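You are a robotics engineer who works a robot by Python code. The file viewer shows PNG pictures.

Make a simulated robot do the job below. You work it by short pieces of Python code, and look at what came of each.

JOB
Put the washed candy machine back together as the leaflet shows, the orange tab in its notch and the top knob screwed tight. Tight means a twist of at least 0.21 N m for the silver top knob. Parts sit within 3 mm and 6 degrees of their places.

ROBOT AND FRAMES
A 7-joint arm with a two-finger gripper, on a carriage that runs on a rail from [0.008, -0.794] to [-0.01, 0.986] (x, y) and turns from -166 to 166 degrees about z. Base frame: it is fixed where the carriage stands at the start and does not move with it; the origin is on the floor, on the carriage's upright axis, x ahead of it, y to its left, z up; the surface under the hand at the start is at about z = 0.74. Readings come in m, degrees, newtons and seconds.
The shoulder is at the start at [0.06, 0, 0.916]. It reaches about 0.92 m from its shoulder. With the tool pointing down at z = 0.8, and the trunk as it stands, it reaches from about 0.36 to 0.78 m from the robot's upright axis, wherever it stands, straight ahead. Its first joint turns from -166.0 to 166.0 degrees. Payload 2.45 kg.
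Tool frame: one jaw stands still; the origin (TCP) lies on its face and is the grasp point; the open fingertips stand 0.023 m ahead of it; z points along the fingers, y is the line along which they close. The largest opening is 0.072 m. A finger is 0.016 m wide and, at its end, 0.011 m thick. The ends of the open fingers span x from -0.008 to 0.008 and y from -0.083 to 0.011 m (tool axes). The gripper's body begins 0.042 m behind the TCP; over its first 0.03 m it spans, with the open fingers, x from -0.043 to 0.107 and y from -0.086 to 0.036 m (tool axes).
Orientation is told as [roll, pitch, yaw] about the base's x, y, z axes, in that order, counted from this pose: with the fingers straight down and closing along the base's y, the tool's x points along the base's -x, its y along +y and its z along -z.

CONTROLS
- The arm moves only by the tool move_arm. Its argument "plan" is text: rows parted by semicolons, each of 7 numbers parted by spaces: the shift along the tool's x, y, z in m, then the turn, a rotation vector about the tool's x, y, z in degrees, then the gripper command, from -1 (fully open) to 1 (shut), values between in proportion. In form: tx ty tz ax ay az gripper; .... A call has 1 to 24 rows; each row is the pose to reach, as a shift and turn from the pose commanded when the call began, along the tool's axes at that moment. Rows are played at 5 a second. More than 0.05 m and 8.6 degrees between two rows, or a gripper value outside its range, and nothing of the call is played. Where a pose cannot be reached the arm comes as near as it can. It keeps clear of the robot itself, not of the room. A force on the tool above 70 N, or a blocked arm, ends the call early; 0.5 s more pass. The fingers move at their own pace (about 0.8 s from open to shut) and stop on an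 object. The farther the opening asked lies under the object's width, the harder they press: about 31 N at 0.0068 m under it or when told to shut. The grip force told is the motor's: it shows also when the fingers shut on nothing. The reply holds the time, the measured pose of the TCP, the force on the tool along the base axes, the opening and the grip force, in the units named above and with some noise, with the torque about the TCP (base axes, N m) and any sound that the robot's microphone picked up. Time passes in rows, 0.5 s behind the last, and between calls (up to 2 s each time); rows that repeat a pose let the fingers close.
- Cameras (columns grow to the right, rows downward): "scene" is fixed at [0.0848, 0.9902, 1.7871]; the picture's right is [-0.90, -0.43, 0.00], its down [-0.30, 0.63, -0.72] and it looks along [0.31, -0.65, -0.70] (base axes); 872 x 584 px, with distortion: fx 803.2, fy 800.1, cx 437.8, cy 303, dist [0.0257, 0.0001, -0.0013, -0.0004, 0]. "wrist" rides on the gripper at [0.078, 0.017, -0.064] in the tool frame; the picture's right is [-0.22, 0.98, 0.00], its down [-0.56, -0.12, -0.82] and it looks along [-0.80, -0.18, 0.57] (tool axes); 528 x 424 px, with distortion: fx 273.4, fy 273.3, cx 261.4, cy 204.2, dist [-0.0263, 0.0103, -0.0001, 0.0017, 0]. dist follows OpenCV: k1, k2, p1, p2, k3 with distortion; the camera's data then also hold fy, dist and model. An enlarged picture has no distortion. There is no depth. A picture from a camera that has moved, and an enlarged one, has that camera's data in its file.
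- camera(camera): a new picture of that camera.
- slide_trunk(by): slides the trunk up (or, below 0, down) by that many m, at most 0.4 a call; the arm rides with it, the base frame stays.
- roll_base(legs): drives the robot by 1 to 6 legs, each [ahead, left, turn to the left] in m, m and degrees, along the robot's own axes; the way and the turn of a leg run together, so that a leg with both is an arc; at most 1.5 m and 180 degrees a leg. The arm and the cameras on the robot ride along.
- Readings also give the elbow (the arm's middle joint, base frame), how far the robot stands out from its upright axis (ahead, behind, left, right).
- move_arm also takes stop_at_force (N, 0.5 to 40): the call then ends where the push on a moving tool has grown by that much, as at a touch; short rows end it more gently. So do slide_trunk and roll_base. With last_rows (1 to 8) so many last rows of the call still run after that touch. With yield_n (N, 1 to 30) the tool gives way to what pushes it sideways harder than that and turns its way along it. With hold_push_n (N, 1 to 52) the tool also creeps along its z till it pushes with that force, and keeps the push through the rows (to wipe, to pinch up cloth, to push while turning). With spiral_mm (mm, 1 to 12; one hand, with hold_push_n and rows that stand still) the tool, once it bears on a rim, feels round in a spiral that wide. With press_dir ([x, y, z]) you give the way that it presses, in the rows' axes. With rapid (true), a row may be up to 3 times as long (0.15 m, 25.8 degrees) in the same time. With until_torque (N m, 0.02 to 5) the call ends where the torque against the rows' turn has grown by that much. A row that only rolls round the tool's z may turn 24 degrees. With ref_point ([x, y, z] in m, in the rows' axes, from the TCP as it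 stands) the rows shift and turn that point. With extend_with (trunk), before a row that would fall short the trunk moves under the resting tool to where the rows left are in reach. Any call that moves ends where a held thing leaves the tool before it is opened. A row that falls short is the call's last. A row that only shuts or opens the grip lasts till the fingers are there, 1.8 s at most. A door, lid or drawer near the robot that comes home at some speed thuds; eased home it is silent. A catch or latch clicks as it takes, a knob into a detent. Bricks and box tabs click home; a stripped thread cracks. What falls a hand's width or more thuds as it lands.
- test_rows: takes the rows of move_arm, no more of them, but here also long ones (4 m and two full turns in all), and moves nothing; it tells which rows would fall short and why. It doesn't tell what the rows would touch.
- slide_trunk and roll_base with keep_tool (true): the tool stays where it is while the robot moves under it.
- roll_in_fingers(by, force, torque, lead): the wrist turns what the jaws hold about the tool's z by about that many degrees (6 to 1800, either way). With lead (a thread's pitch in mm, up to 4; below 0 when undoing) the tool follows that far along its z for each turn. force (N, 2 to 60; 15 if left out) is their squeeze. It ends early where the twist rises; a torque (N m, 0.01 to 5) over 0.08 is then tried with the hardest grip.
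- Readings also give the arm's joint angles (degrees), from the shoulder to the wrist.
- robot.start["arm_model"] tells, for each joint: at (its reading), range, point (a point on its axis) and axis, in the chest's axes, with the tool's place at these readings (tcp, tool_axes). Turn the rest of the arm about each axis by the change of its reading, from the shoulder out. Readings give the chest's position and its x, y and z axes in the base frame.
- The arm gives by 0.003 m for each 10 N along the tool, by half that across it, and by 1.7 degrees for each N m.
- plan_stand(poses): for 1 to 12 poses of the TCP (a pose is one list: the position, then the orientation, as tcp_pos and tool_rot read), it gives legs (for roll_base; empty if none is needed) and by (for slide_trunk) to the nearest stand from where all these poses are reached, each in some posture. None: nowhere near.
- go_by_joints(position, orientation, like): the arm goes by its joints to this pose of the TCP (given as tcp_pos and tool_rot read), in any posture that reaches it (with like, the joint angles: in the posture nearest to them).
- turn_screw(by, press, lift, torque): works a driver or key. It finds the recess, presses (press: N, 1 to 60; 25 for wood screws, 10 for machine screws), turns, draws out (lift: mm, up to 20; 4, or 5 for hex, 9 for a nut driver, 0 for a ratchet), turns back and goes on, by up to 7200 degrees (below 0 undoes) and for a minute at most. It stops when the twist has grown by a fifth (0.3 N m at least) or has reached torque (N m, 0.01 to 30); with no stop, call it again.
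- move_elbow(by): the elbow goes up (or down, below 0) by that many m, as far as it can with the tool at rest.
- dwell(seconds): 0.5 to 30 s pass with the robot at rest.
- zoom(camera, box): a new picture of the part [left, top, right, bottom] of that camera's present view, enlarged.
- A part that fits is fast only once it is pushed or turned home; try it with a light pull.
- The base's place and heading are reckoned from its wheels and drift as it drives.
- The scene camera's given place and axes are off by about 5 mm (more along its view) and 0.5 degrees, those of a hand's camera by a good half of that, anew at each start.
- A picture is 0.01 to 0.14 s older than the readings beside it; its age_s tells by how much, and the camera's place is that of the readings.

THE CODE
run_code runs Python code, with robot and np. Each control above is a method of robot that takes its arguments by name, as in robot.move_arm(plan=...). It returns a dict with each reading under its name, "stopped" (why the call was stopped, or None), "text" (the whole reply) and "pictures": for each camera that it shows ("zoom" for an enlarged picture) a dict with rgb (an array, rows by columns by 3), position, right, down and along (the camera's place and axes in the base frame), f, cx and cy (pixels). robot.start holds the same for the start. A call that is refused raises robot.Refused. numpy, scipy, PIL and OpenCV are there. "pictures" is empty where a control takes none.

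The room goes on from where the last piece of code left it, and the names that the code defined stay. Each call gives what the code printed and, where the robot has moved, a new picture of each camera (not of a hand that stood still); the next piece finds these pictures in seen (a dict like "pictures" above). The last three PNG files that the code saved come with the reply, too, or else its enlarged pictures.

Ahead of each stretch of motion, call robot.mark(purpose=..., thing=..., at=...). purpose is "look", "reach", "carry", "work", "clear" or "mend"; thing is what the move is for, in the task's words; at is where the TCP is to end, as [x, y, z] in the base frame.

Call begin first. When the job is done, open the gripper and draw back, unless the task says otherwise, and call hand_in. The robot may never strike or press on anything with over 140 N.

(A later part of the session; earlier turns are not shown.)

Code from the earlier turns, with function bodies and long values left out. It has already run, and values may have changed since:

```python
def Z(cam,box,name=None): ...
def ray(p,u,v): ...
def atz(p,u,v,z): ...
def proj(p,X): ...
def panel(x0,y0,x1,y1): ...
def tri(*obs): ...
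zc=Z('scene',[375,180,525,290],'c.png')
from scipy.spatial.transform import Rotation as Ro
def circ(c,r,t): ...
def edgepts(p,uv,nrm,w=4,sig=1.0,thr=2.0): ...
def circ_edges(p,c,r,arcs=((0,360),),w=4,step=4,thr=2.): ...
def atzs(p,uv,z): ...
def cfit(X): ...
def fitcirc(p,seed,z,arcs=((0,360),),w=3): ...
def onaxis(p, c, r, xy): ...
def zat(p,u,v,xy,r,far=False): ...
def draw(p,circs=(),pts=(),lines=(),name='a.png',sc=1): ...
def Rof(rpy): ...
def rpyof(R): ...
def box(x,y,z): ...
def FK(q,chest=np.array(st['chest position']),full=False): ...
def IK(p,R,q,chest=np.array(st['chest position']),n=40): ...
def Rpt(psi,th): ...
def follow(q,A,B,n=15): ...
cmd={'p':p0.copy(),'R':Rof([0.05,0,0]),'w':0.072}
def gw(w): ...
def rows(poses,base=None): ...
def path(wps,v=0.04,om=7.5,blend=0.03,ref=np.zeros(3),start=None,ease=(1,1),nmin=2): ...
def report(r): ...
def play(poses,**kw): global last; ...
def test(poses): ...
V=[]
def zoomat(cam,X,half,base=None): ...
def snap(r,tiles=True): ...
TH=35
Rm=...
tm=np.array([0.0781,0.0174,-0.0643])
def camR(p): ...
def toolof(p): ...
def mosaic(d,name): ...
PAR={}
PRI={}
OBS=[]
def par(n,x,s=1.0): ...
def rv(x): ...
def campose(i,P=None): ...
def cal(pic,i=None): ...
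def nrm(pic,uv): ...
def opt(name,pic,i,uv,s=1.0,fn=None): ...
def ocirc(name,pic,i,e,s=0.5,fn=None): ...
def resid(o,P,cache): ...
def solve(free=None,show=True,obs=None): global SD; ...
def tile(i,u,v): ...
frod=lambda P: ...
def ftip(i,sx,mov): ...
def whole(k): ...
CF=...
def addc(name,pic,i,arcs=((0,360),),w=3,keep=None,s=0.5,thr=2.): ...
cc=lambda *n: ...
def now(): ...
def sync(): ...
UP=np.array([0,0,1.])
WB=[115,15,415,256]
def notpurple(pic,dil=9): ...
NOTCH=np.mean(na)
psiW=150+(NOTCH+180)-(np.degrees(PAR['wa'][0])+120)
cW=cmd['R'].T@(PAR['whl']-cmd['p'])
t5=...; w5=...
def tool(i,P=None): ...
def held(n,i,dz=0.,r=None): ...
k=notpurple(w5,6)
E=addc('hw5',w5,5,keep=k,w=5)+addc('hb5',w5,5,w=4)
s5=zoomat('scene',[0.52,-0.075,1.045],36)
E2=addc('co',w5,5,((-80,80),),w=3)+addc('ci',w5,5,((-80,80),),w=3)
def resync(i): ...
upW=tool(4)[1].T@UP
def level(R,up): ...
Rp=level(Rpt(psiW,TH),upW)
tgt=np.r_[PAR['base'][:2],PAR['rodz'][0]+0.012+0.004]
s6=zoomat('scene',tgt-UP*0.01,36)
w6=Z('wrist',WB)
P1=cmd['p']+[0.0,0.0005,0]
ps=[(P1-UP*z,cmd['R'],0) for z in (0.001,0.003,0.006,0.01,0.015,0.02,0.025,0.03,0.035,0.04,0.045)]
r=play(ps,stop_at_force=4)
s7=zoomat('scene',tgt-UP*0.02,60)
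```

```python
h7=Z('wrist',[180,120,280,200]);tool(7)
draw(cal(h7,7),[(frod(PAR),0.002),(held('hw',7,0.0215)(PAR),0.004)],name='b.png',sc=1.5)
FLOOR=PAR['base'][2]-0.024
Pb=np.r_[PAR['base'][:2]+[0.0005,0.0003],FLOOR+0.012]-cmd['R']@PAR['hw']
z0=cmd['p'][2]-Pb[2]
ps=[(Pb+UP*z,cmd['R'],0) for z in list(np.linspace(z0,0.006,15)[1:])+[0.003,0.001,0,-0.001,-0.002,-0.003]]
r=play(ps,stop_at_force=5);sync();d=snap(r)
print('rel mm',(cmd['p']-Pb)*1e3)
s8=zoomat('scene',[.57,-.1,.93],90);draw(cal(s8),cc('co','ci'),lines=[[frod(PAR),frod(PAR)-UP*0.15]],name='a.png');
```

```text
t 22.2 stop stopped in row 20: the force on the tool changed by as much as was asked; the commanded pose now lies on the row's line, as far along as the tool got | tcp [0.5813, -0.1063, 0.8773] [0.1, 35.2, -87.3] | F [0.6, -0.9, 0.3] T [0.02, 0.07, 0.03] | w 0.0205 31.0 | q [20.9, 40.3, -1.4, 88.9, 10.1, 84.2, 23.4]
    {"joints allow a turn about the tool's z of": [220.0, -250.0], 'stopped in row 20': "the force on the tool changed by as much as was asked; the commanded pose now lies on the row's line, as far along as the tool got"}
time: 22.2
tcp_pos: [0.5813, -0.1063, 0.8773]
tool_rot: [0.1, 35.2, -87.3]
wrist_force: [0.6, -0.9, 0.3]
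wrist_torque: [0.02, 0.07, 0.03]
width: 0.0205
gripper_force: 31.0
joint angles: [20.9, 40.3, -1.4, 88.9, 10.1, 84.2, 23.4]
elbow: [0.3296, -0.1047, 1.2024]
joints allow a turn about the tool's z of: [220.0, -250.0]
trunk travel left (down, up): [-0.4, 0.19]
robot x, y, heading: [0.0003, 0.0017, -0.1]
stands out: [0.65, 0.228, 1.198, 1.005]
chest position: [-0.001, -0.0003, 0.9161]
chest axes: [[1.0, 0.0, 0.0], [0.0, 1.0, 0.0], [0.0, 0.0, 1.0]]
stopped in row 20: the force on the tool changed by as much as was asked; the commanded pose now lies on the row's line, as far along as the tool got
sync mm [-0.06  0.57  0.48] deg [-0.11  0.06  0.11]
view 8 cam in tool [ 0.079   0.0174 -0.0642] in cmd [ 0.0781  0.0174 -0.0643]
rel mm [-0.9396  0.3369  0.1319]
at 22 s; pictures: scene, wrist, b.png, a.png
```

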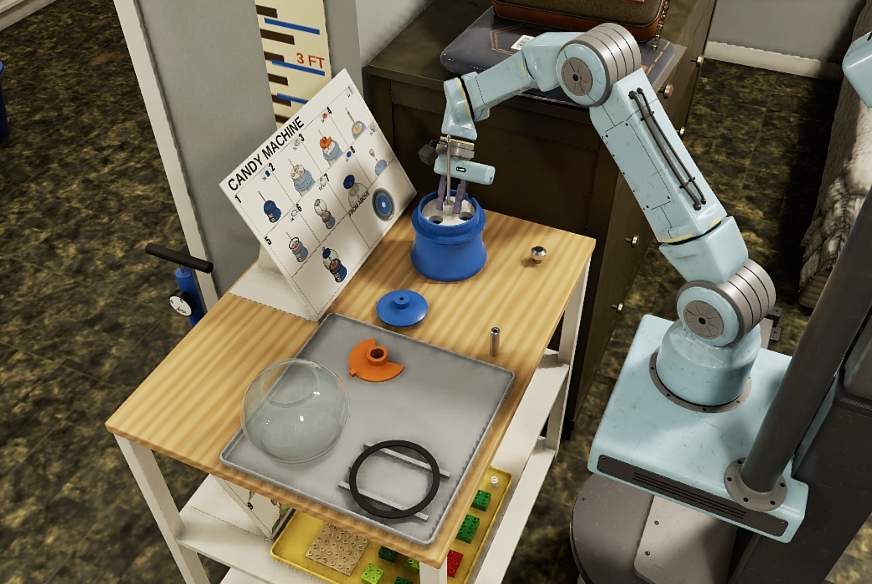

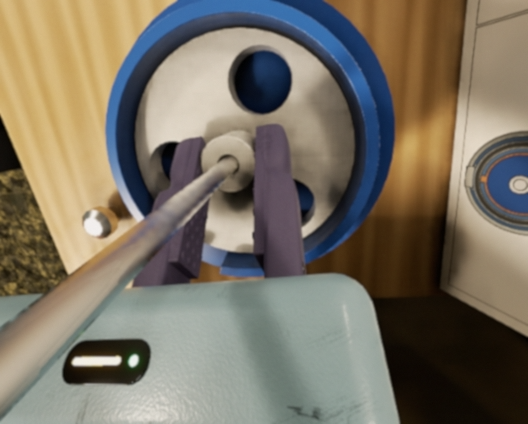

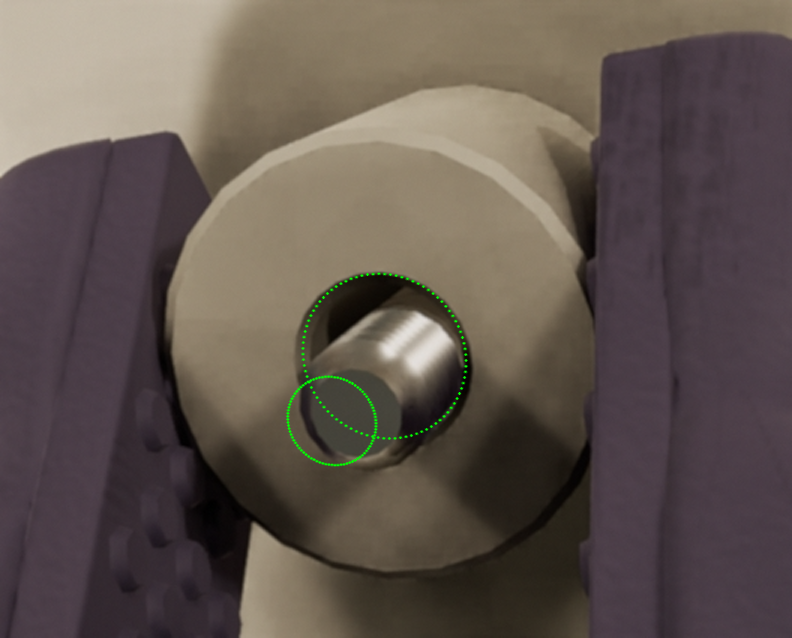

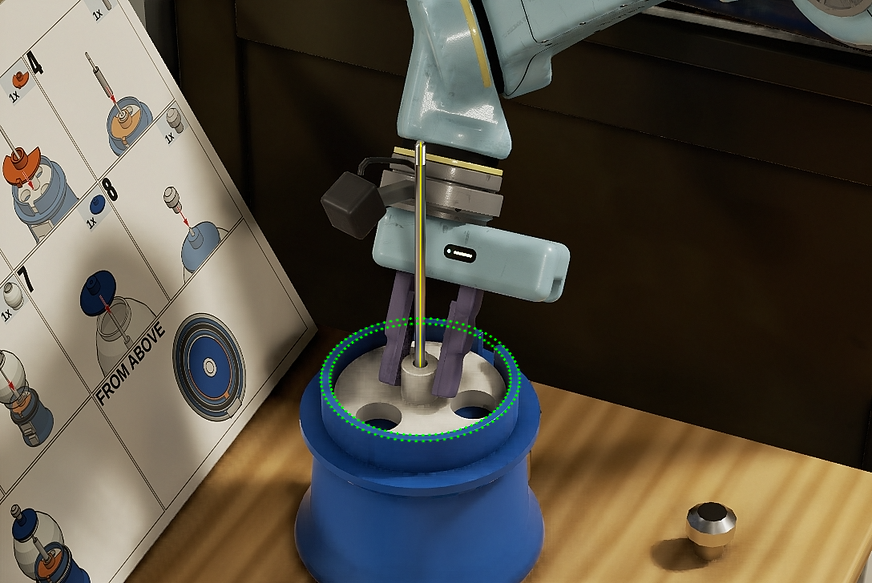

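```python
tool(8)
opt('rodtop',h7,7,(356/1.5-.17,413/1.5-.17),3,frod)
CF['hw7']=held('hw',7,0,lambda P:P['wd'][0])
addc('hw6',s6,None,keep=notpurple(s6,5),w=3);addc('hw7',s7,None,keep=notpurple(s7,5),w=3)
w8=Z('wrist',[70,0,430,290]);k8=Z('wrist',[50,180,150,260])
E=addc('ci',w8,8,((-50,205),),w=4)
draw(cal(w8,8),cc('ci','co'),E,name='a.png',sc=1.5);draw(cal(k8,8),[(PAR['knob'],0.0088)],name='b.png',sc=1)
solve(show=['S','M','base','rodz','hw','org','tab','oc1','oc2','slv','v5','v6','v7','v8'])
X=PAR['tab']-PAR['org'];print('tab az',np.degrees(np.arctan2(X[1],X[0])))
Ro1=Rpt(87,TH);gO=np.array([0,-0.018,0.0135])
GO=PAR['org']-Ro1@gO;GO[2]=PAR['org'][2]-0.014+0.002+0.0234
robot.mark(purpose='clear',thing='white wheel',at=list(cmd['p']+UP*0.19))
pc,Rc=cmd['p'].copy(),cmd['R'].copy()
pa=pc+Rc[:,1]*0.002+UP*0.002
ps=[(pc,Rc,0.03),(pa,Rc,0.032)]+path([(pa+Rc[:,1]*0.003+[0,-0.006,0.2],Rc,0.04),(pa+[0,0.13,0.19],Ro1,0.046),(GO+Ro1[:,1]*0.005+UP*0.09,Ro1,0.05),(GO+Ro1[:,1]*0.005+UP*0.035,Ro1,0.05)],start=(pa,Rc,0.032),v=0.043,blend=0.03)
print(len(ps));test(ps)
# clearance of the hand to the rod
def handpts(w):
    g=lambda x,y,z:np.array(np.meshgrid(*[np.linspace(a,b,max(2,int((b-a)/0.004)+1)) for a,b in(x,y,z)])).reshape(3,-1).T
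    cy=g((-.05,.05),(-.05,.05),(-.23,-.072));cy=cy[np.hypot(cy[:,0],cy[:,1])<np.where(cy[:,2]<-.115,.05,.038)]
    cam=g((-.014,.014),(-.014,.014),(-.03,-.001))@Rm.T+tm
    return np.vstack([g((-.008,.008),(0,.012),(-.042,.023)),g((-.008,.008),(-w-.012,-w),(-.042,.023)),g((-.022,.022),(-.086,.036),(-.074,-.042)),g((-.043,-.02),(-.04,.025),(-.08,-.042)),cy,cam])
def rodclear(ps,wmin=0):
    out=[]
    for p,R,w in ps:
        X=p+handpts(max(w,wmin))@R.T;dz=np.maximum(X[:,2]-PAR['rodz'][0],0)
        out.append(np.sqrt(((X[:,:2]-PAR['base'][:2])**2).sum(1)+dz**2).min()-0.003)
    return np.round(np.array(out)*1e3)
print(rodclear(ps))
```

```text
cost 94.5
S [ 3.72 -2.98  1.22 -4.78  1.43 12.12] +- [1.48 1.36 1.2  0.91 1.05 0.79]
M [ 0.66  1.88  1.77  5.64  3.41 -5.12] +- [0.27 0.48 0.48 0.95 1.   1.15]
base [570.49 -99.03 864.68] +- [0.28 0.34 0.63]
rodz [1022.5] +- [0.64]
slv [393.38 100.05 800.39] +- [0.34 0.44 0.86]
org [568.65 201.01 763.54] +- [0.56 0.68 1.02]
oc1 [596.63 159.79 749.34] +- [0.66 0.69 1.1 ]
oc2 [518.69 198.38 750.69] +- [0.55 0.58 0.99]
tab [591.05 246.85 754.51] +- [0.61 0.56 0.89]
v5 [ 0.   -0.21  0.16  0.23 -0.53  0.05] +- [0.21 0.25 0.25 0.72 0.69 0.79]
hw [ -8.13 -11.05  24.86] +- [0.26 0.25 0.6 ]
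v6 [ 0.06 -0.04  0.15  0.    0.    0.  ] +- [0.24 0.33 0.27 0.8  0.8  0.8 ]
v7 [-0.78  0.08  0.19  0.    0.01  0.02] +- [0.22 0.25 0.23 0.8  0.8  0.8 ]
v8 [ 0.41 -0.37 -0.36 -0.06 -0.11  0.  ] +- [0.21 0.23 0.25 0.8  0.8  0.8 ]
[('knob', 1, 1.2), ('tipm', 1, 1.2), ('tipS', None, 1.5), ('tipS', None, 1.1), ('whub', None, 1.3), ('hub5', None, 2.0), ('rodtop', 7, 2.0)]
tab az 63.95821198697127
20
every row is in reach
[  7.   9.  10.  10.  11.  11.  12.  30.  50.  60.  75.  85.  86.  88.  91.  94. 104. 117. 119. 119.]
at 22 s; pictures: scene, wrist, a.png, b.png
```

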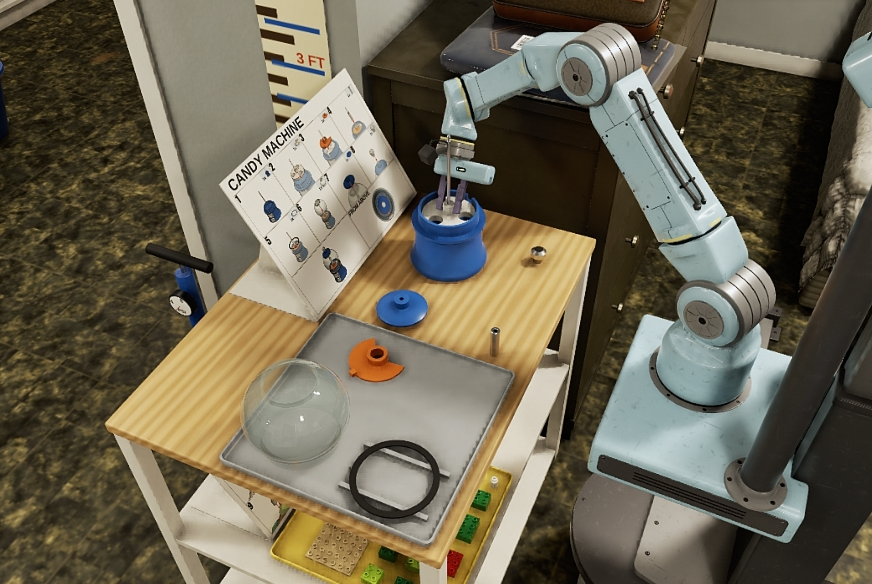

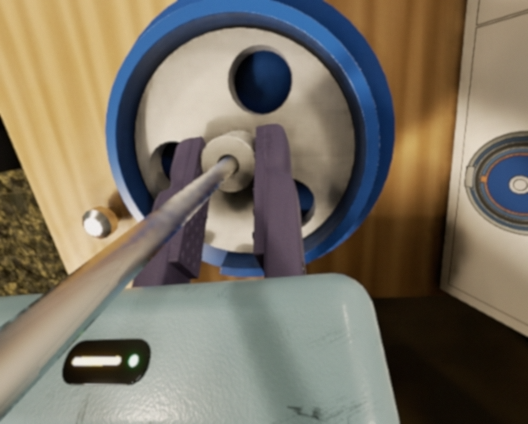

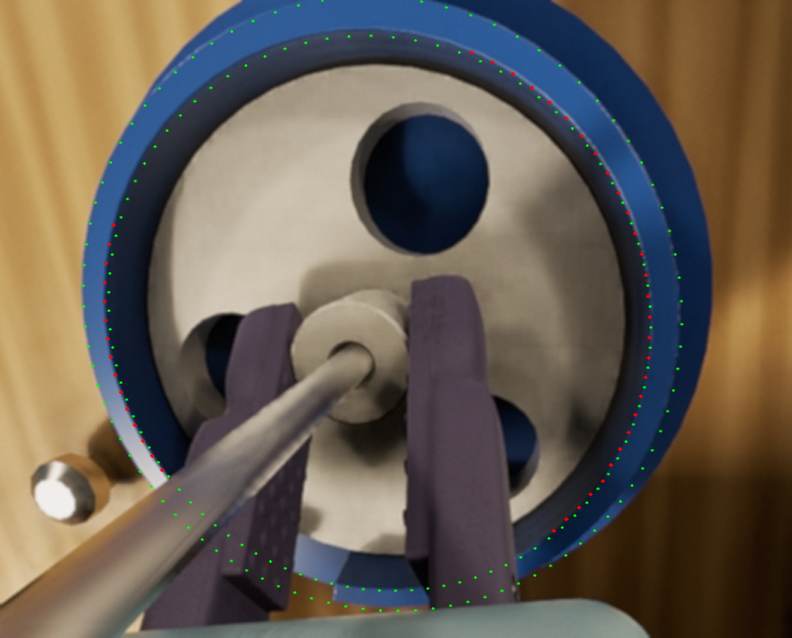

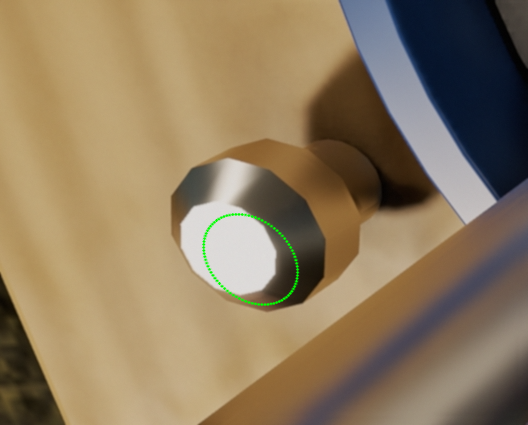

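```python
opt('knob',k8,8,(228.5,248),2)
robot.mark(purpose='clear',thing='white wheel',at=list(pa))
r=play(ps[:2])
robot.mark(purpose='reach',thing='orange cover with the tab',at=list(GO))
r=play(ps[2:]);sync();d=snap(r);tool(9)
par('od',[0.018,0.01175,0.014,0.050],[.0005,.0003,.001,.001])
CF['oi']=lambda P:np.r_[P['org'],P['od'][1]];CF['op']=lambda P:np.r_[P['org']-UP*P['od'][2],P['od'][3]]
w9=Z('wrist',WB);s9=zoomat('scene',PAR['org'],36)
draw(cal(w9,9),cc('oi','op'),pts=proj(cal(w9,9),[PAR[k] for k in('tab','oc1','oc2')]),name='a.png',sc=2);draw(cal(s9),cc('oi','op'),name='b.png');
```

```text
t 23.4 stop None | tcp [0.585, -0.1056, 0.8785] [0.0, 35.2, -87.3] | F [0.5, -0.6, -0.4] T [-0.02, -0.03, -0.01] | w 0.033 0.0 | q [20.8, 40.5, -1.4, 88.2, 9.9, 84.7, 23.6]
    {"joints allow a turn about the tool's z of": [220.0, -250.0]}
    meas-cmd mm [ 1.76  0.04 -1.28] deg [ 0.1   0.02 -0.05]
t 27.5 stop None | tcp [0.5913, 0.1924, 0.8093] [0.1, 35.1, -93.0] | F [0.2, -0.9, 0.3] T [0.03, -0.01, -0.02] | w 0.0498 0.1 | q [-7.3, 42.6, 3.3, 99.4, 39.0, 49.1, 49.0]
    {"joints allow a turn about the tool's z of": [190.0, -300.0]}
    meas-cmd mm [ 0.09  0.33 -0.64] deg [ 0.1  -0.09 -0.06]
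sync mm [ 0.31  0.42 -0.67] deg [ 0.04 -0.12 -0.2 ]
view 9 cam in tool [ 0.0782  0.0176 -0.0642] in cmd [ 0.0781  0.0174 -0.0643]
at 27 s; pictures: scene, wrist, a.png, b.png
```

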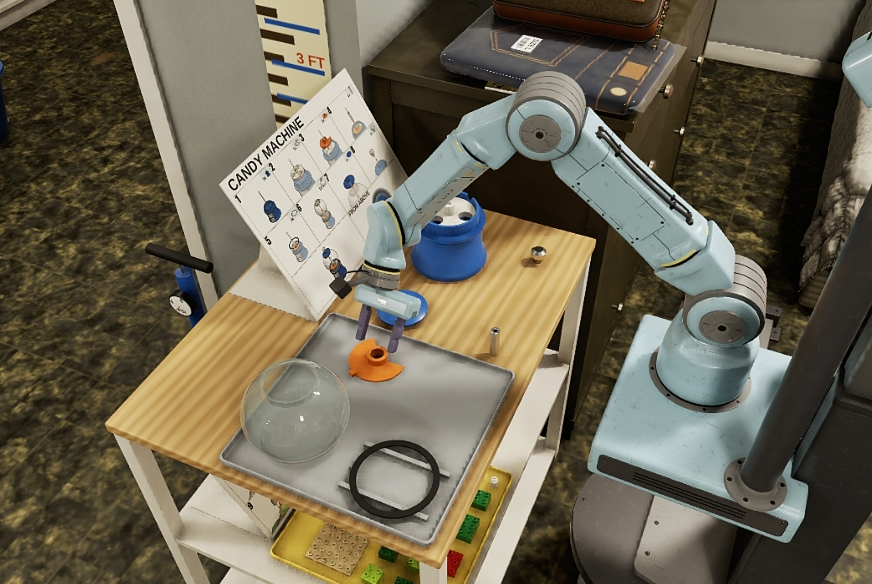

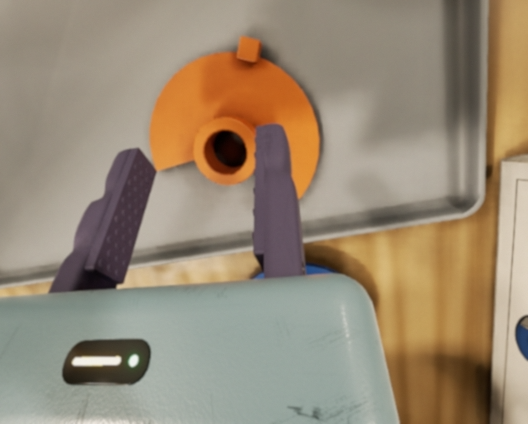

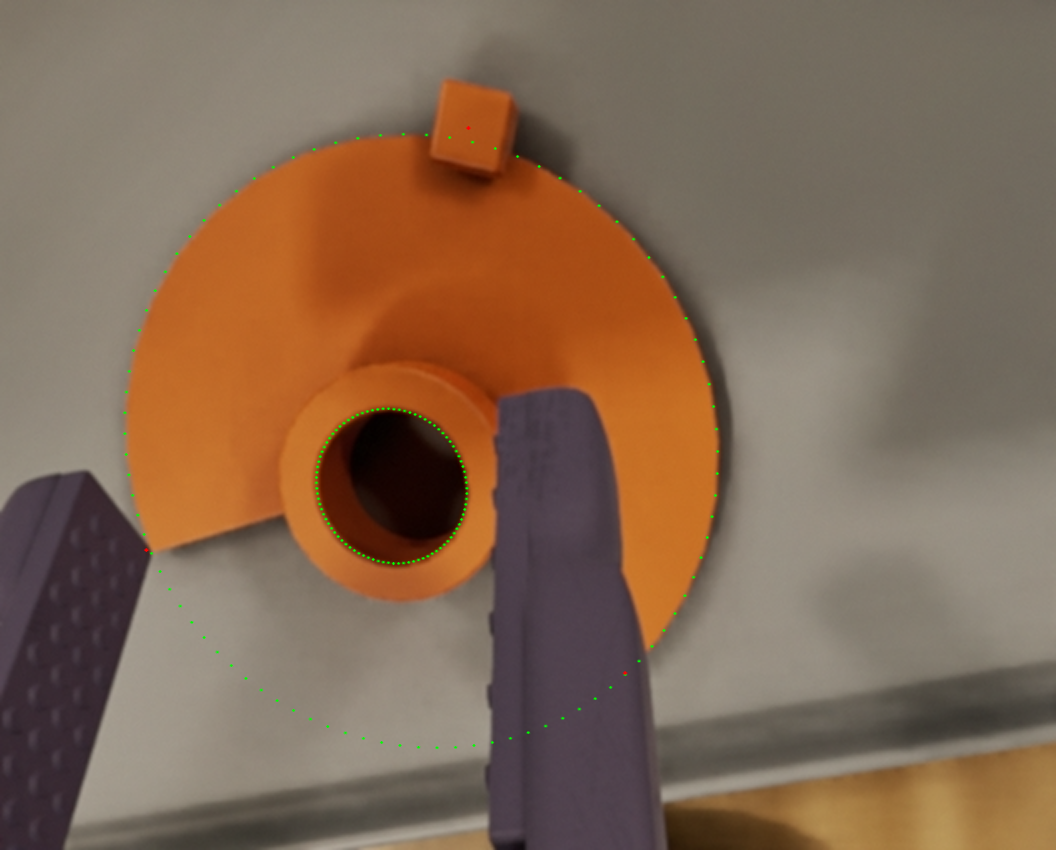

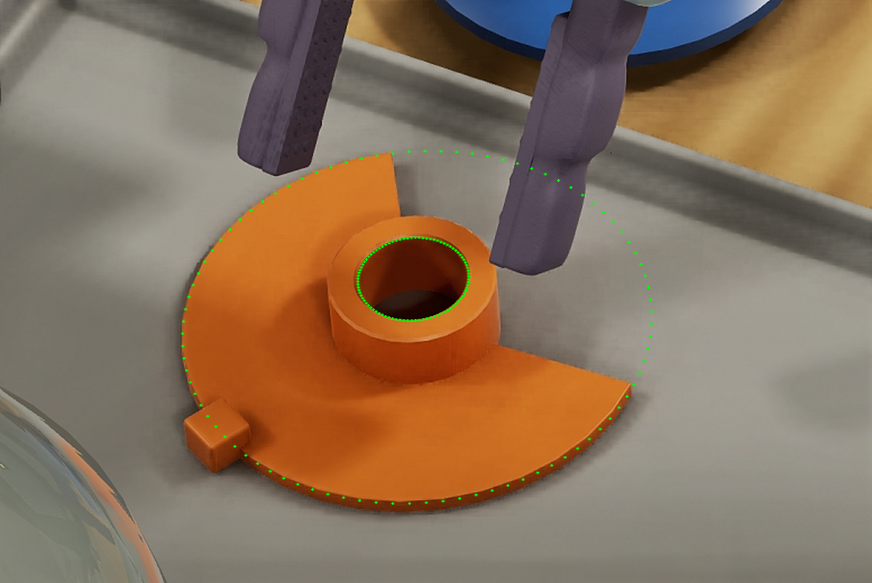

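```python
addc('oi',w9,9,w=3);addc('op',w9,9,((-45,52),(76,178)),w=3);opt('tab',w9,9,(472/2-.25,125.5/2-.25),1);addc('oi',s9,None,w=3)
solve(free=['S','M','org','od','tab','v9','v1','v3','knob','oc1','oc2'],show=['org','od','tab','v9','knob'])
X=PAR['tab']-PAR['org'];TAB=np.degrees(np.arctan2(X[1],X[0]));print('tab az',TAB,np.hypot(*X[:2]))
resync(9)
GO=PAR['org']-Ro1@gO;GO[2]=PAR['org'][2]-PAR['od'][2]+0.002+0.0234
ps=path([(GO+Ro1[:,1]*0.003+UP*0.002,Ro1,0.046)],v=0.02)+[(GO+Ro1[:,1]*0.0003,Ro1,0.042),(GO+Ro1[:,1]*0.0003,Ro1,0.0)]
r=play(ps);sync();d=snap(r,False);tool(10);print(cmd['p']-GO)
w10=Z('wrist',[100,0,420,257]);draw(cal(w10,10),cc('oi','op'),pts=proj(cal(w10,10),[PAR[k] for k in('tab','oc1','oc2')]),name='a.png',sc=2)
cO=cmd['R'].T@(PAR['org']-cmd['p'])
psiO=87+(NOTCH+360-TAB);print(psiO)
Ro2=Rpt(psiO,TH)
tgtO=np.r_[PAR['base'][:2],PAR['rodz'][0]+0.018+0.012]
def WP(c,psi,th,ct,w=0): R=Rpt(psi,th);return (np.array(c)-R@ct,R,w)
wps=[WP(PAR['org']+UP*0.06,89,35,cO),WP([.535,.15,.95],130,20,cO),WP([.51,.07,1.04],180,12,cO),WP([.535,-.03,1.075],230,25,cO),WP(tgtO,psiO,TH,cO)]
ps=path(wps,v=0.04,om=8.2,blend=0.05,ref=cO);print(len(ps));print(rodclear(ps,0.035))
test(ps+[WP(tgtO-UP*0.1,psiO,TH,cO),WP(tgtO-UP*0.185,psiO,TH,cO)])
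q=np.array(r['joint angles'])
for j,(p,R,w) in enumerate(ps):
    q,e=IK(p,R,q)
    if j%3==0:print(np.round(q),round(e,4),p+R@cO,FK(q,full=True)[3][5])
```

```text
cost 99.3
org [568.82 200.96 763.59] +- [0.16 0.24 0.31]
od [18.   11.77 14.22 49.93] +- [0.5  0.04 0.45 0.19]
tab [591.48 247.01 754.24] +- [0.29 0.25 0.48]
v9 [ 0.01  0.15 -0.16 -0.01 -0.03  0.03] +- [0.25 0.22 0.35 0.79 0.79 0.8 ]
knob [ 407.41 -161.4   771.83] +- [0.19 0.33 0.32]
[('knob', 1, 1.4), ('tab', 1, 1.0), ('tipm', 1, 1.2), ('tipS', None, 1.5), ('tipS', None, 1.2), ('tab', 3, 1.3), ('whub', None, 1.3), ('hub5', None, 2.0), ('rodtop', 7, 2.0), ('knob', 8, 1.0)]
tab az 63.801789194038896 0.051325339307363105
t 29.2 stop None | tcp [0.586, 0.1913, 0.7767] [0.2, 35.0, -93.0] | F [0.0, -0.1, -0.1] T [-0.01, -0.02, -0.01] | w 0.0342 31.4 | q [-6.2, 45.8, 4.9, 100.8, 42.8, 44.9, 45.5]
    {"joints allow a turn about the tool's z of": [150.0, -300.0]}
    meas-cmd mm [-0.69 -0.97  1.92] deg [-0.01 -0.16 -0.11]
sync mm [ 1.36 -1.45 -0.6 ] deg [-0.04 -0.23 -0.11]
view 10 cam in tool [ 0.0764  0.0193 -0.0624] in cmd [ 0.0781  0.0174 -0.0643]
[ 0.0017 -0.0015 -0.0006]
268.89801392194056
26
[118. 118. 118. 124. 139. 157. 171. 166. 154. 144. 135. 127. 123. 119. 115. 112. 102.  88.  76.  65.  54.  43.  34.  25.  21.  20.]
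every row is in reach
[ -7.  45.   4. 100.  41.  47.  47.] 0.0 [0.5688 0.2009 0.7783] [0.5829 0.087  0.9377]
[-9. 37.  1. 95. 20. 64. 47.] 0.0 [0.5586 0.1856 0.8617] [0.5944 0.0903 1.0297]
[-9. 32.  3. 88. -3. 83. 35.] 0.0 [0.5397 0.1567 0.9324] [0.5964 0.105  1.1132]
[ -7.  28.   7.  85. -19.  95.  13.] 0.0 [0.5258 0.1205 0.9832] [0.5847 0.1043 1.1699]
[ -3.  23.  10.  85. -31. 103. -12.] 0.0 [0.5139 0.0816 1.0266] [0.5618 0.094  1.2167]
[  0.  22.  13.  82. -44. 113. -41.] 0.0 [0.5183 0.0367 1.0516] [0.5651 0.0757 1.2384]
[  3.  23.  13.  79. -59. 121. -71.] 0.0 [ 0.5302 -0.0109  1.0683] [0.5736 0.0559 1.2479]
[  5.  23.  14.  82. -66. 114. -90.] 0.0 [ 0.548  -0.0553  1.0668] [0.5692 0.0398 1.2373]
[   9.   21.   15.   88.  -69.   97. -100.] 0.0 [ 0.5678 -0.0938  1.0542] [0.5551 0.0185 1.2148]
at 29 s; pictures: scene, wrist, a.png
```

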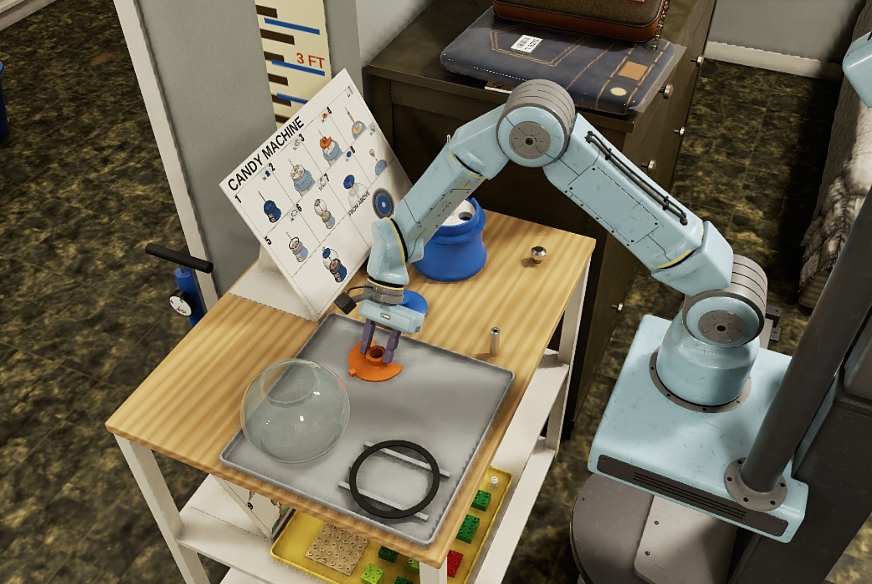

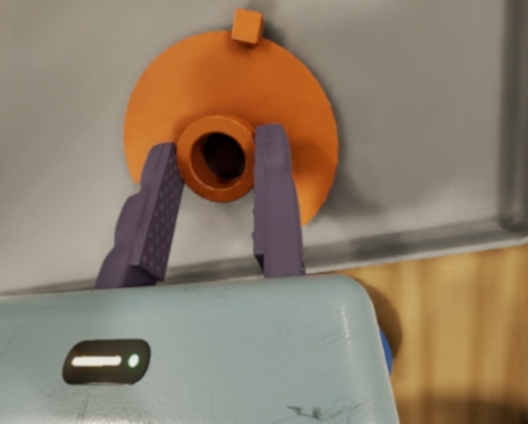

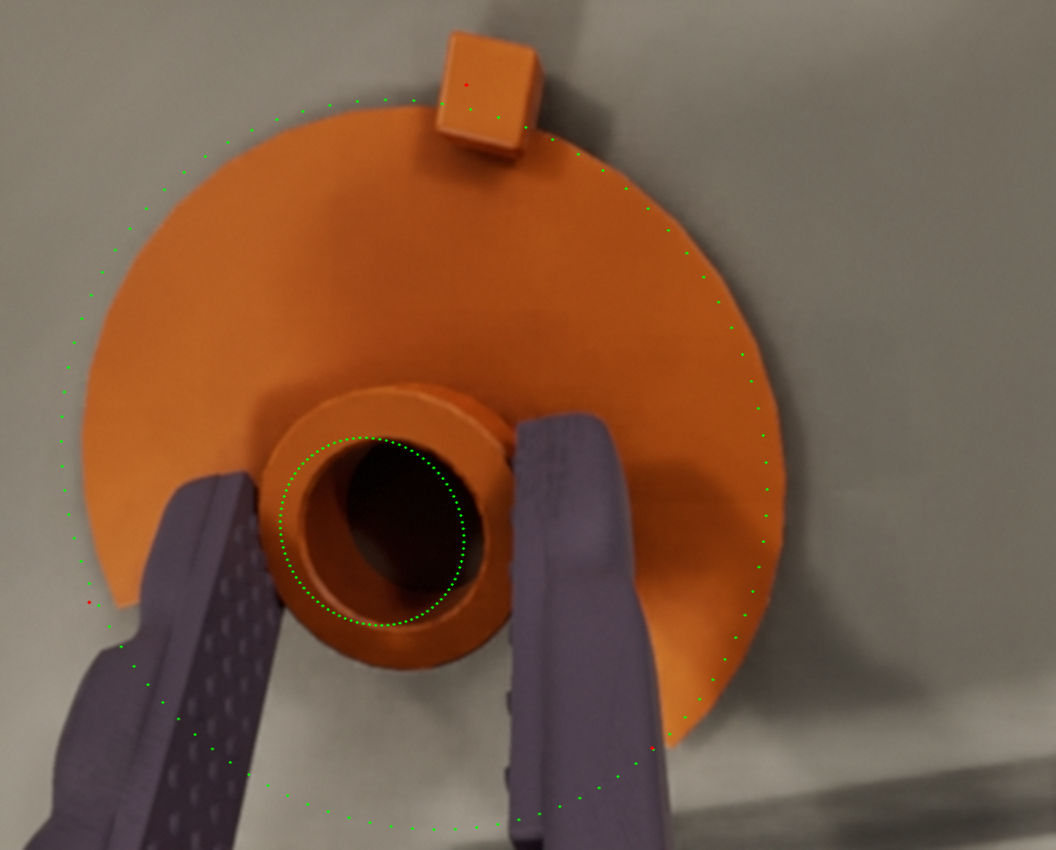

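```python
par('ho',cO+[0,0.0025,0])
CF['hoi10']=held('ho',10,0,lambda P:P['od'][1]);CF['hop10']=held('ho',10,lambda P:-P['od'][2],lambda P:P['od'][3])
n0=len(OBS);addc('hoi10',w10,10,w=4);addc('hop10',w10,10,((-45,52),(76,178)),w=4)
solve(free=['ho'],obs=OBS[n0:]);cO=PAR['ho'].copy()
pO,RO=tool(10);X=atz(cal(w10,10),486.5/2-.25,88/2-.25,held('ho',10)(PAR)[2]-0.0093)-held('ho',10)(PAR);TAB=np.degrees(np.arctan2(X[1],X[0]));print(TAB,np.hypot(*X[:2]))
tabT=RO.T@X
Ro2=rv(UP*np.radians(NOTCH-TAB))@RO
wps=[WP(pO+RO@cO+UP*0.045,92,35,cO),WP([.535,.15,.95],130,20,cO),WP([.51,.07,1.04],180,12,cO),WP([.535,-.03,1.075],230,25,cO),(tgtO-Ro2@cO,Ro2,0)]
def steps(ps):
    A=[(cmd['p'],cmd['R'],0)]+ps
    return len(ps),max(np.linalg.norm(A[i+1][0]-A[i][0]) for i in range(len(ps))),max(np.degrees(Ro.from_matrix(A[i].__getitem__(1).T@A[i+1][1]).magnitude()) for i in range(len(ps)))
for om in (8.2,8.5,8.7,8.9,9.1):
    ps=path(wps,v=0.045,om=om,blend=0.05,ref=cO);print(om,steps(ps))
```

```text
cost 7.8
ho [  0.34 -17.45  14.29] +- [0.11 0.05 0.12]
[]
64.033469691249 0.05129932713380245
8.2 (26, np.float64(0.03263740534894036), np.float64(7.882110381451521))
8.5 (25, np.float64(0.033640280756813926), np.float64(8.234483534667824))
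8.7 (24, np.float64(0.03479979262605526), np.float64(8.614072936863929))
8.9 (24, np.float64(0.034706463536511516), np.float64(8.623073837274156))
9.1 (23, np.float64(0.0359989640663418), np.float64(9.038864246565968))
at 29 s; pictures: none, as the robot has not moved
```

```python
wps[0]=WP(pO+RO@cO+UP*0.045,95,35,cO)
ps=path(wps,v=0.045,om=8.7,blend=0.05,ref=cO);print(steps(ps));assert steps(ps)[2]<8.58
robot.mark(purpose='carry',thing='orange cover with the tab',at=list(np.r_[PAR['base'][:2],FLOOR+0.03]-Ro2@cO))
r=play(ps);sync();d=snap(r);tool(11)
print((cmd['p']+cmd['R']@cO-tgtO)*1e3)
CF['hoi11']=held('ho',11,0,lambda P:P['od'][1]);CF['hop11']=held('ho',11,lambda P:-P['od'][2],lambda P:P['od'][3])
w11=Z('wrist',[100,0,420,257]);draw(cal(w11,11),cc('hoi11','hop11','ci')+[(frod(PAR),0.002)],name='a.png',sc=2)
s11=zoomat('scene',[.57,-.1,.96],80);draw(cal(s11),cc('co','ci','hop11'),lines=[[frod(PAR),frod(PAR)-UP*0.15]],name='b.png');
```

```text
(24, np.float64(0.036104541975162774), np.float64(8.489623523419127))
t 34.5 stop None | tcp [0.5542, -0.089, 1.0636] [0.4, 35.1, 88.9] | F [0.1, 0.0, -1.1] T [-0.01, 0.03, -0.01] | w 0.0337 31.1 | q [8.4, 21.2, 14.1, 88.4, -69.3, 94.7, -101.5]
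    {"joints allow a turn about the tool's z of": [280.0, -70.0]}
    meas-cmd mm [ 0.9   1.13 -0.48] deg [-0.13  0.1   0.11]
sync mm [2.37 1.23 0.33] deg [-0.09  0.08  0.17]
view 11 cam in tool [ 0.0785  0.0159 -0.065 ] in cmd [ 0.0781  0.0174 -0.0643]
[2.379  1.2659 0.3188]
at 34 s; pictures: scene, wrist, a.png, b.png
```

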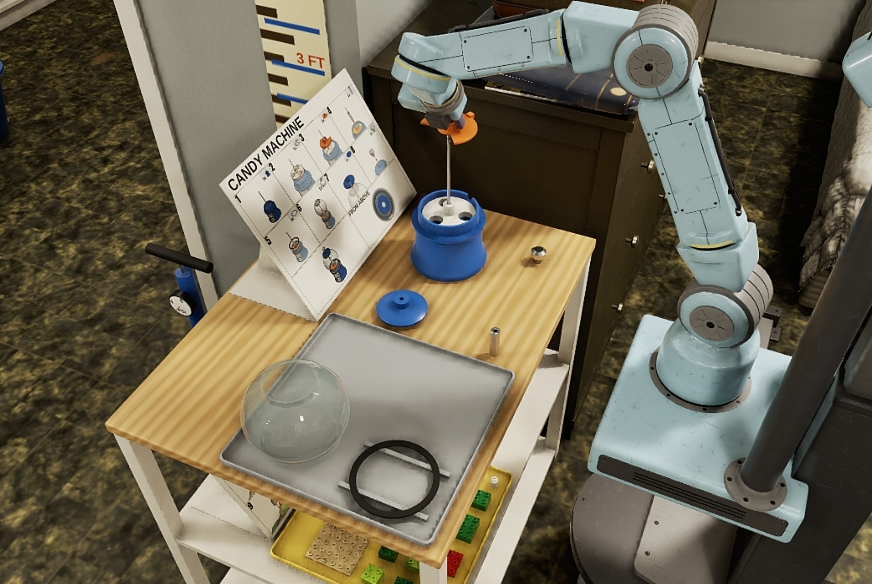

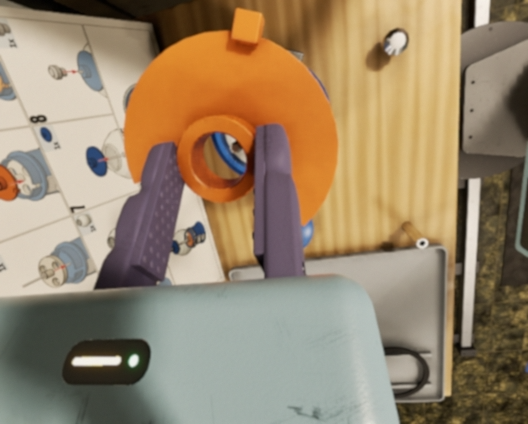

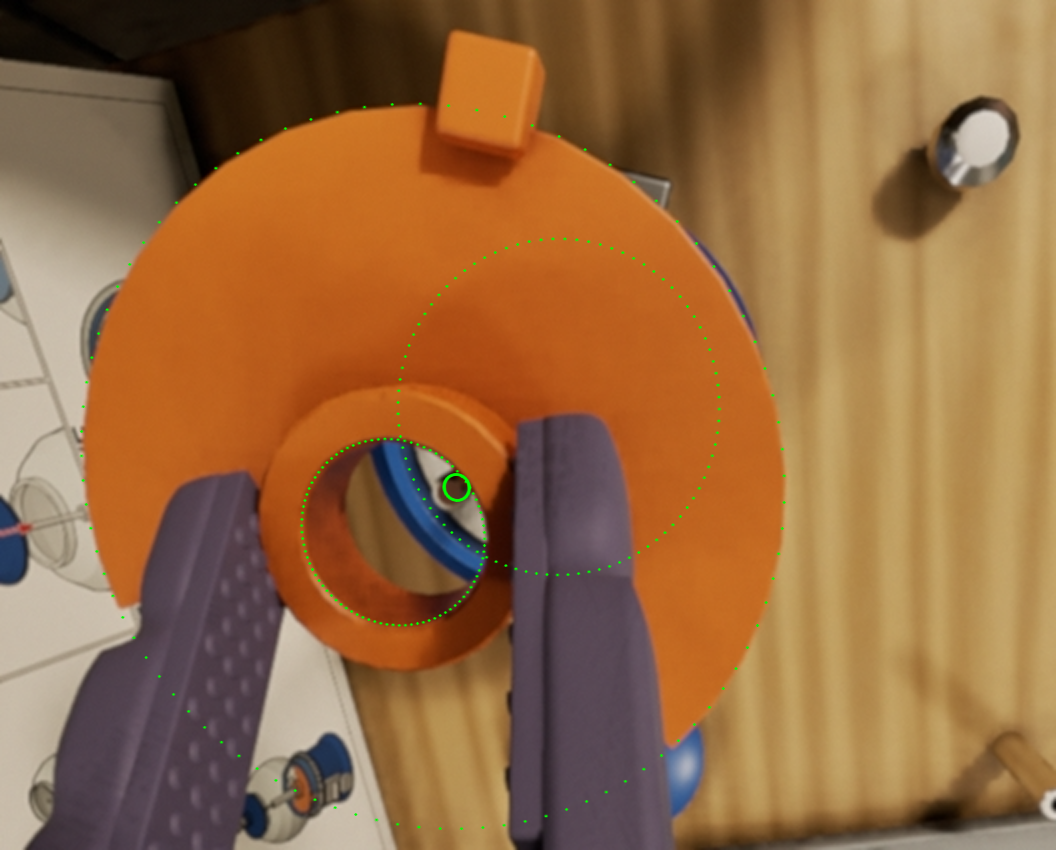

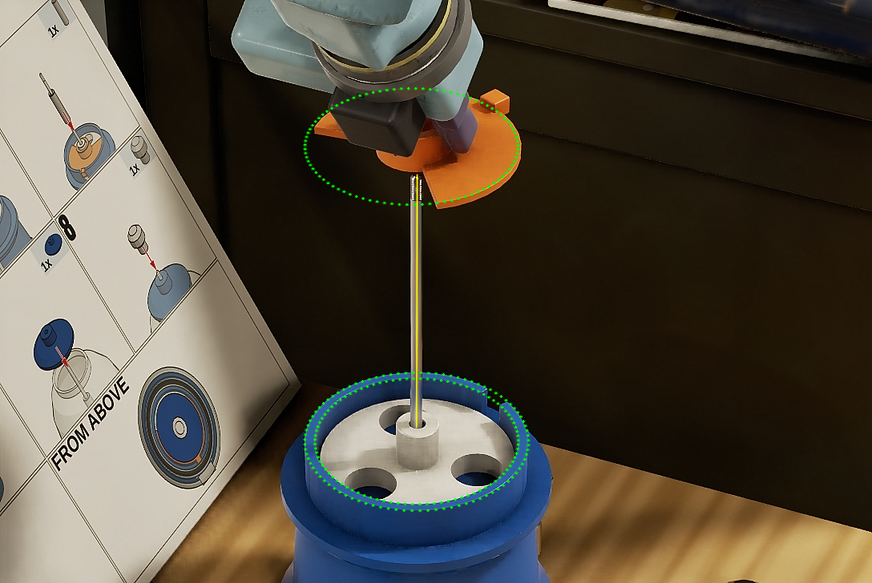

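```python
zc2=Z('scene',[375,180,525,290],'c.png')
def basenow(pic):
    return fitcirc(cal(pic),proj(cal(pic),circ(PAR['base'],0.057,np.radians([0.,90,180,270]))),PAR['base'][2])[:2]
print(basenow(zc),basenow(zc2))
hc=fitcirc(cal(zc2),proj(cal(zc2),circ(np.r_[PAR['base'][:2],FLOOR+0.034],0.0108,np.radians([0.,90,180,270]))),FLOOR+0.034);print('hub',hc[:2])
opt('rodtop',w11,11,(455/2-.25,487/2-.25),1,frod);opt('knob',w11,11,(984/2-.25,138.5/2-.25),1)
solve(show=['S','M','base','rodz','v11','slv'])
solve(free=['ho'],obs=[o for o in OBS if o['n'] in('hoi10','hop10')]);cO=PAR['ho'].copy()
resync(11)
P2=np.r_[PAR['base'][:2],FLOOR+0.034+0.004+0.018]-Ro2@cO
r=play(path([(P2+UP*0.13,Ro2,0),(P2,Ro2,0)],v=0.024,blend=0.01));sync();d=snap(r);tool(12)
print((cmd['p']-P2)*1e3)
CF['hoi12']=held('ho',12,0,lambda P:P['od'][1]);CF['hop12']=held('ho',12,lambda P:-P['od'][2],lambda P:P['od'][3])
w12=Z('wrist',[100,0,420,257]);draw(cal(w12,12),cc('hoi12','hop12','ci','co')+[(np.r_[PAR['base'][:2],FLOOR+0.034],0.011)],name='a.png',sc=2)
s12=zoomat('scene',[.57,-.1,.87],40);draw(cal(s12),cc('co','ci','hop12'),lines=[[frod(PAR),frod(PAR)-UP*0.15]],name='b.png',sc=1.5);
```

```text
(array([ 0.5706, -0.099 ,  0.8647]), np.float64(0.056978753155553695)) (array([ 0.5706, -0.099 ,  0.8647]), np.float64(0.056974210377247064))
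hub (array([ 0.5699, -0.099 ,  0.8744]), np.float64(0.010983993778747191))
cost 115.6
S [ 3.82 -2.78  1.51 -4.63  1.33 12.15] +- [1.29 1.3  1.07 0.9  0.9  0.65]
M [ 0.72  1.87  1.79  5.64  3.23 -5.05] +- [0.23 0.34 0.44 0.86 0.86 1.03]
base [570.53 -99.05 864.66] +- [0.21 0.22 0.55]
rodz [1022.46] +- [0.57]
slv [393.42 100.11 800.48] +- [0.31 0.39 0.79]
v11 [-0.09 -0.01 -0.   -0.05  0.04  0.02] +- [0.32 0.33 0.38 0.77 0.77 0.79]
[('rodtop', None, 1.0), ('knob', 1, 1.3), ('tab', 1, 1.0), ('tipm', 1, 1.2), ('tipS', None, 1.5), ('tipS', None, 1.2), ('tab', 3, 1.3), ('whub', None, 1.3), ('hub5', None, 2.0), ('rodtop', 7, 2.0)]
cost 7.6
ho [  0.34 -17.41  14.29] +- [0.11 0.05 0.12]
[]
t 36.6 stop None | tcp [0.552, -0.0901, 0.909] [0.3, 35.1, 88.8] | F [-0.1, -0.3, -0.7] T [0.0, -0.01, -0.02] | w 0.0337 31.1 | q [10.2, 30.2, 16.3, 103.8, -70.7, 74.1, -75.0]
    {"joints allow a turn about the tool's z of": [360.0, -100.0]}
    meas-cmd mm [-1.38  0.05  0.97] deg [-0.13  0.02  0.07]
sync mm [-1.26  0.05  2.18] deg [-0.12  0.03  0.02]
view 12 cam in tool [ 0.0788  0.0173 -0.0653] in cmd [ 0.0781  0.0174 -0.0643]
[-1.2581  0.054   2.1784]
at 37 s; pictures: scene, wrist, c.png, a.png, b.png
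```

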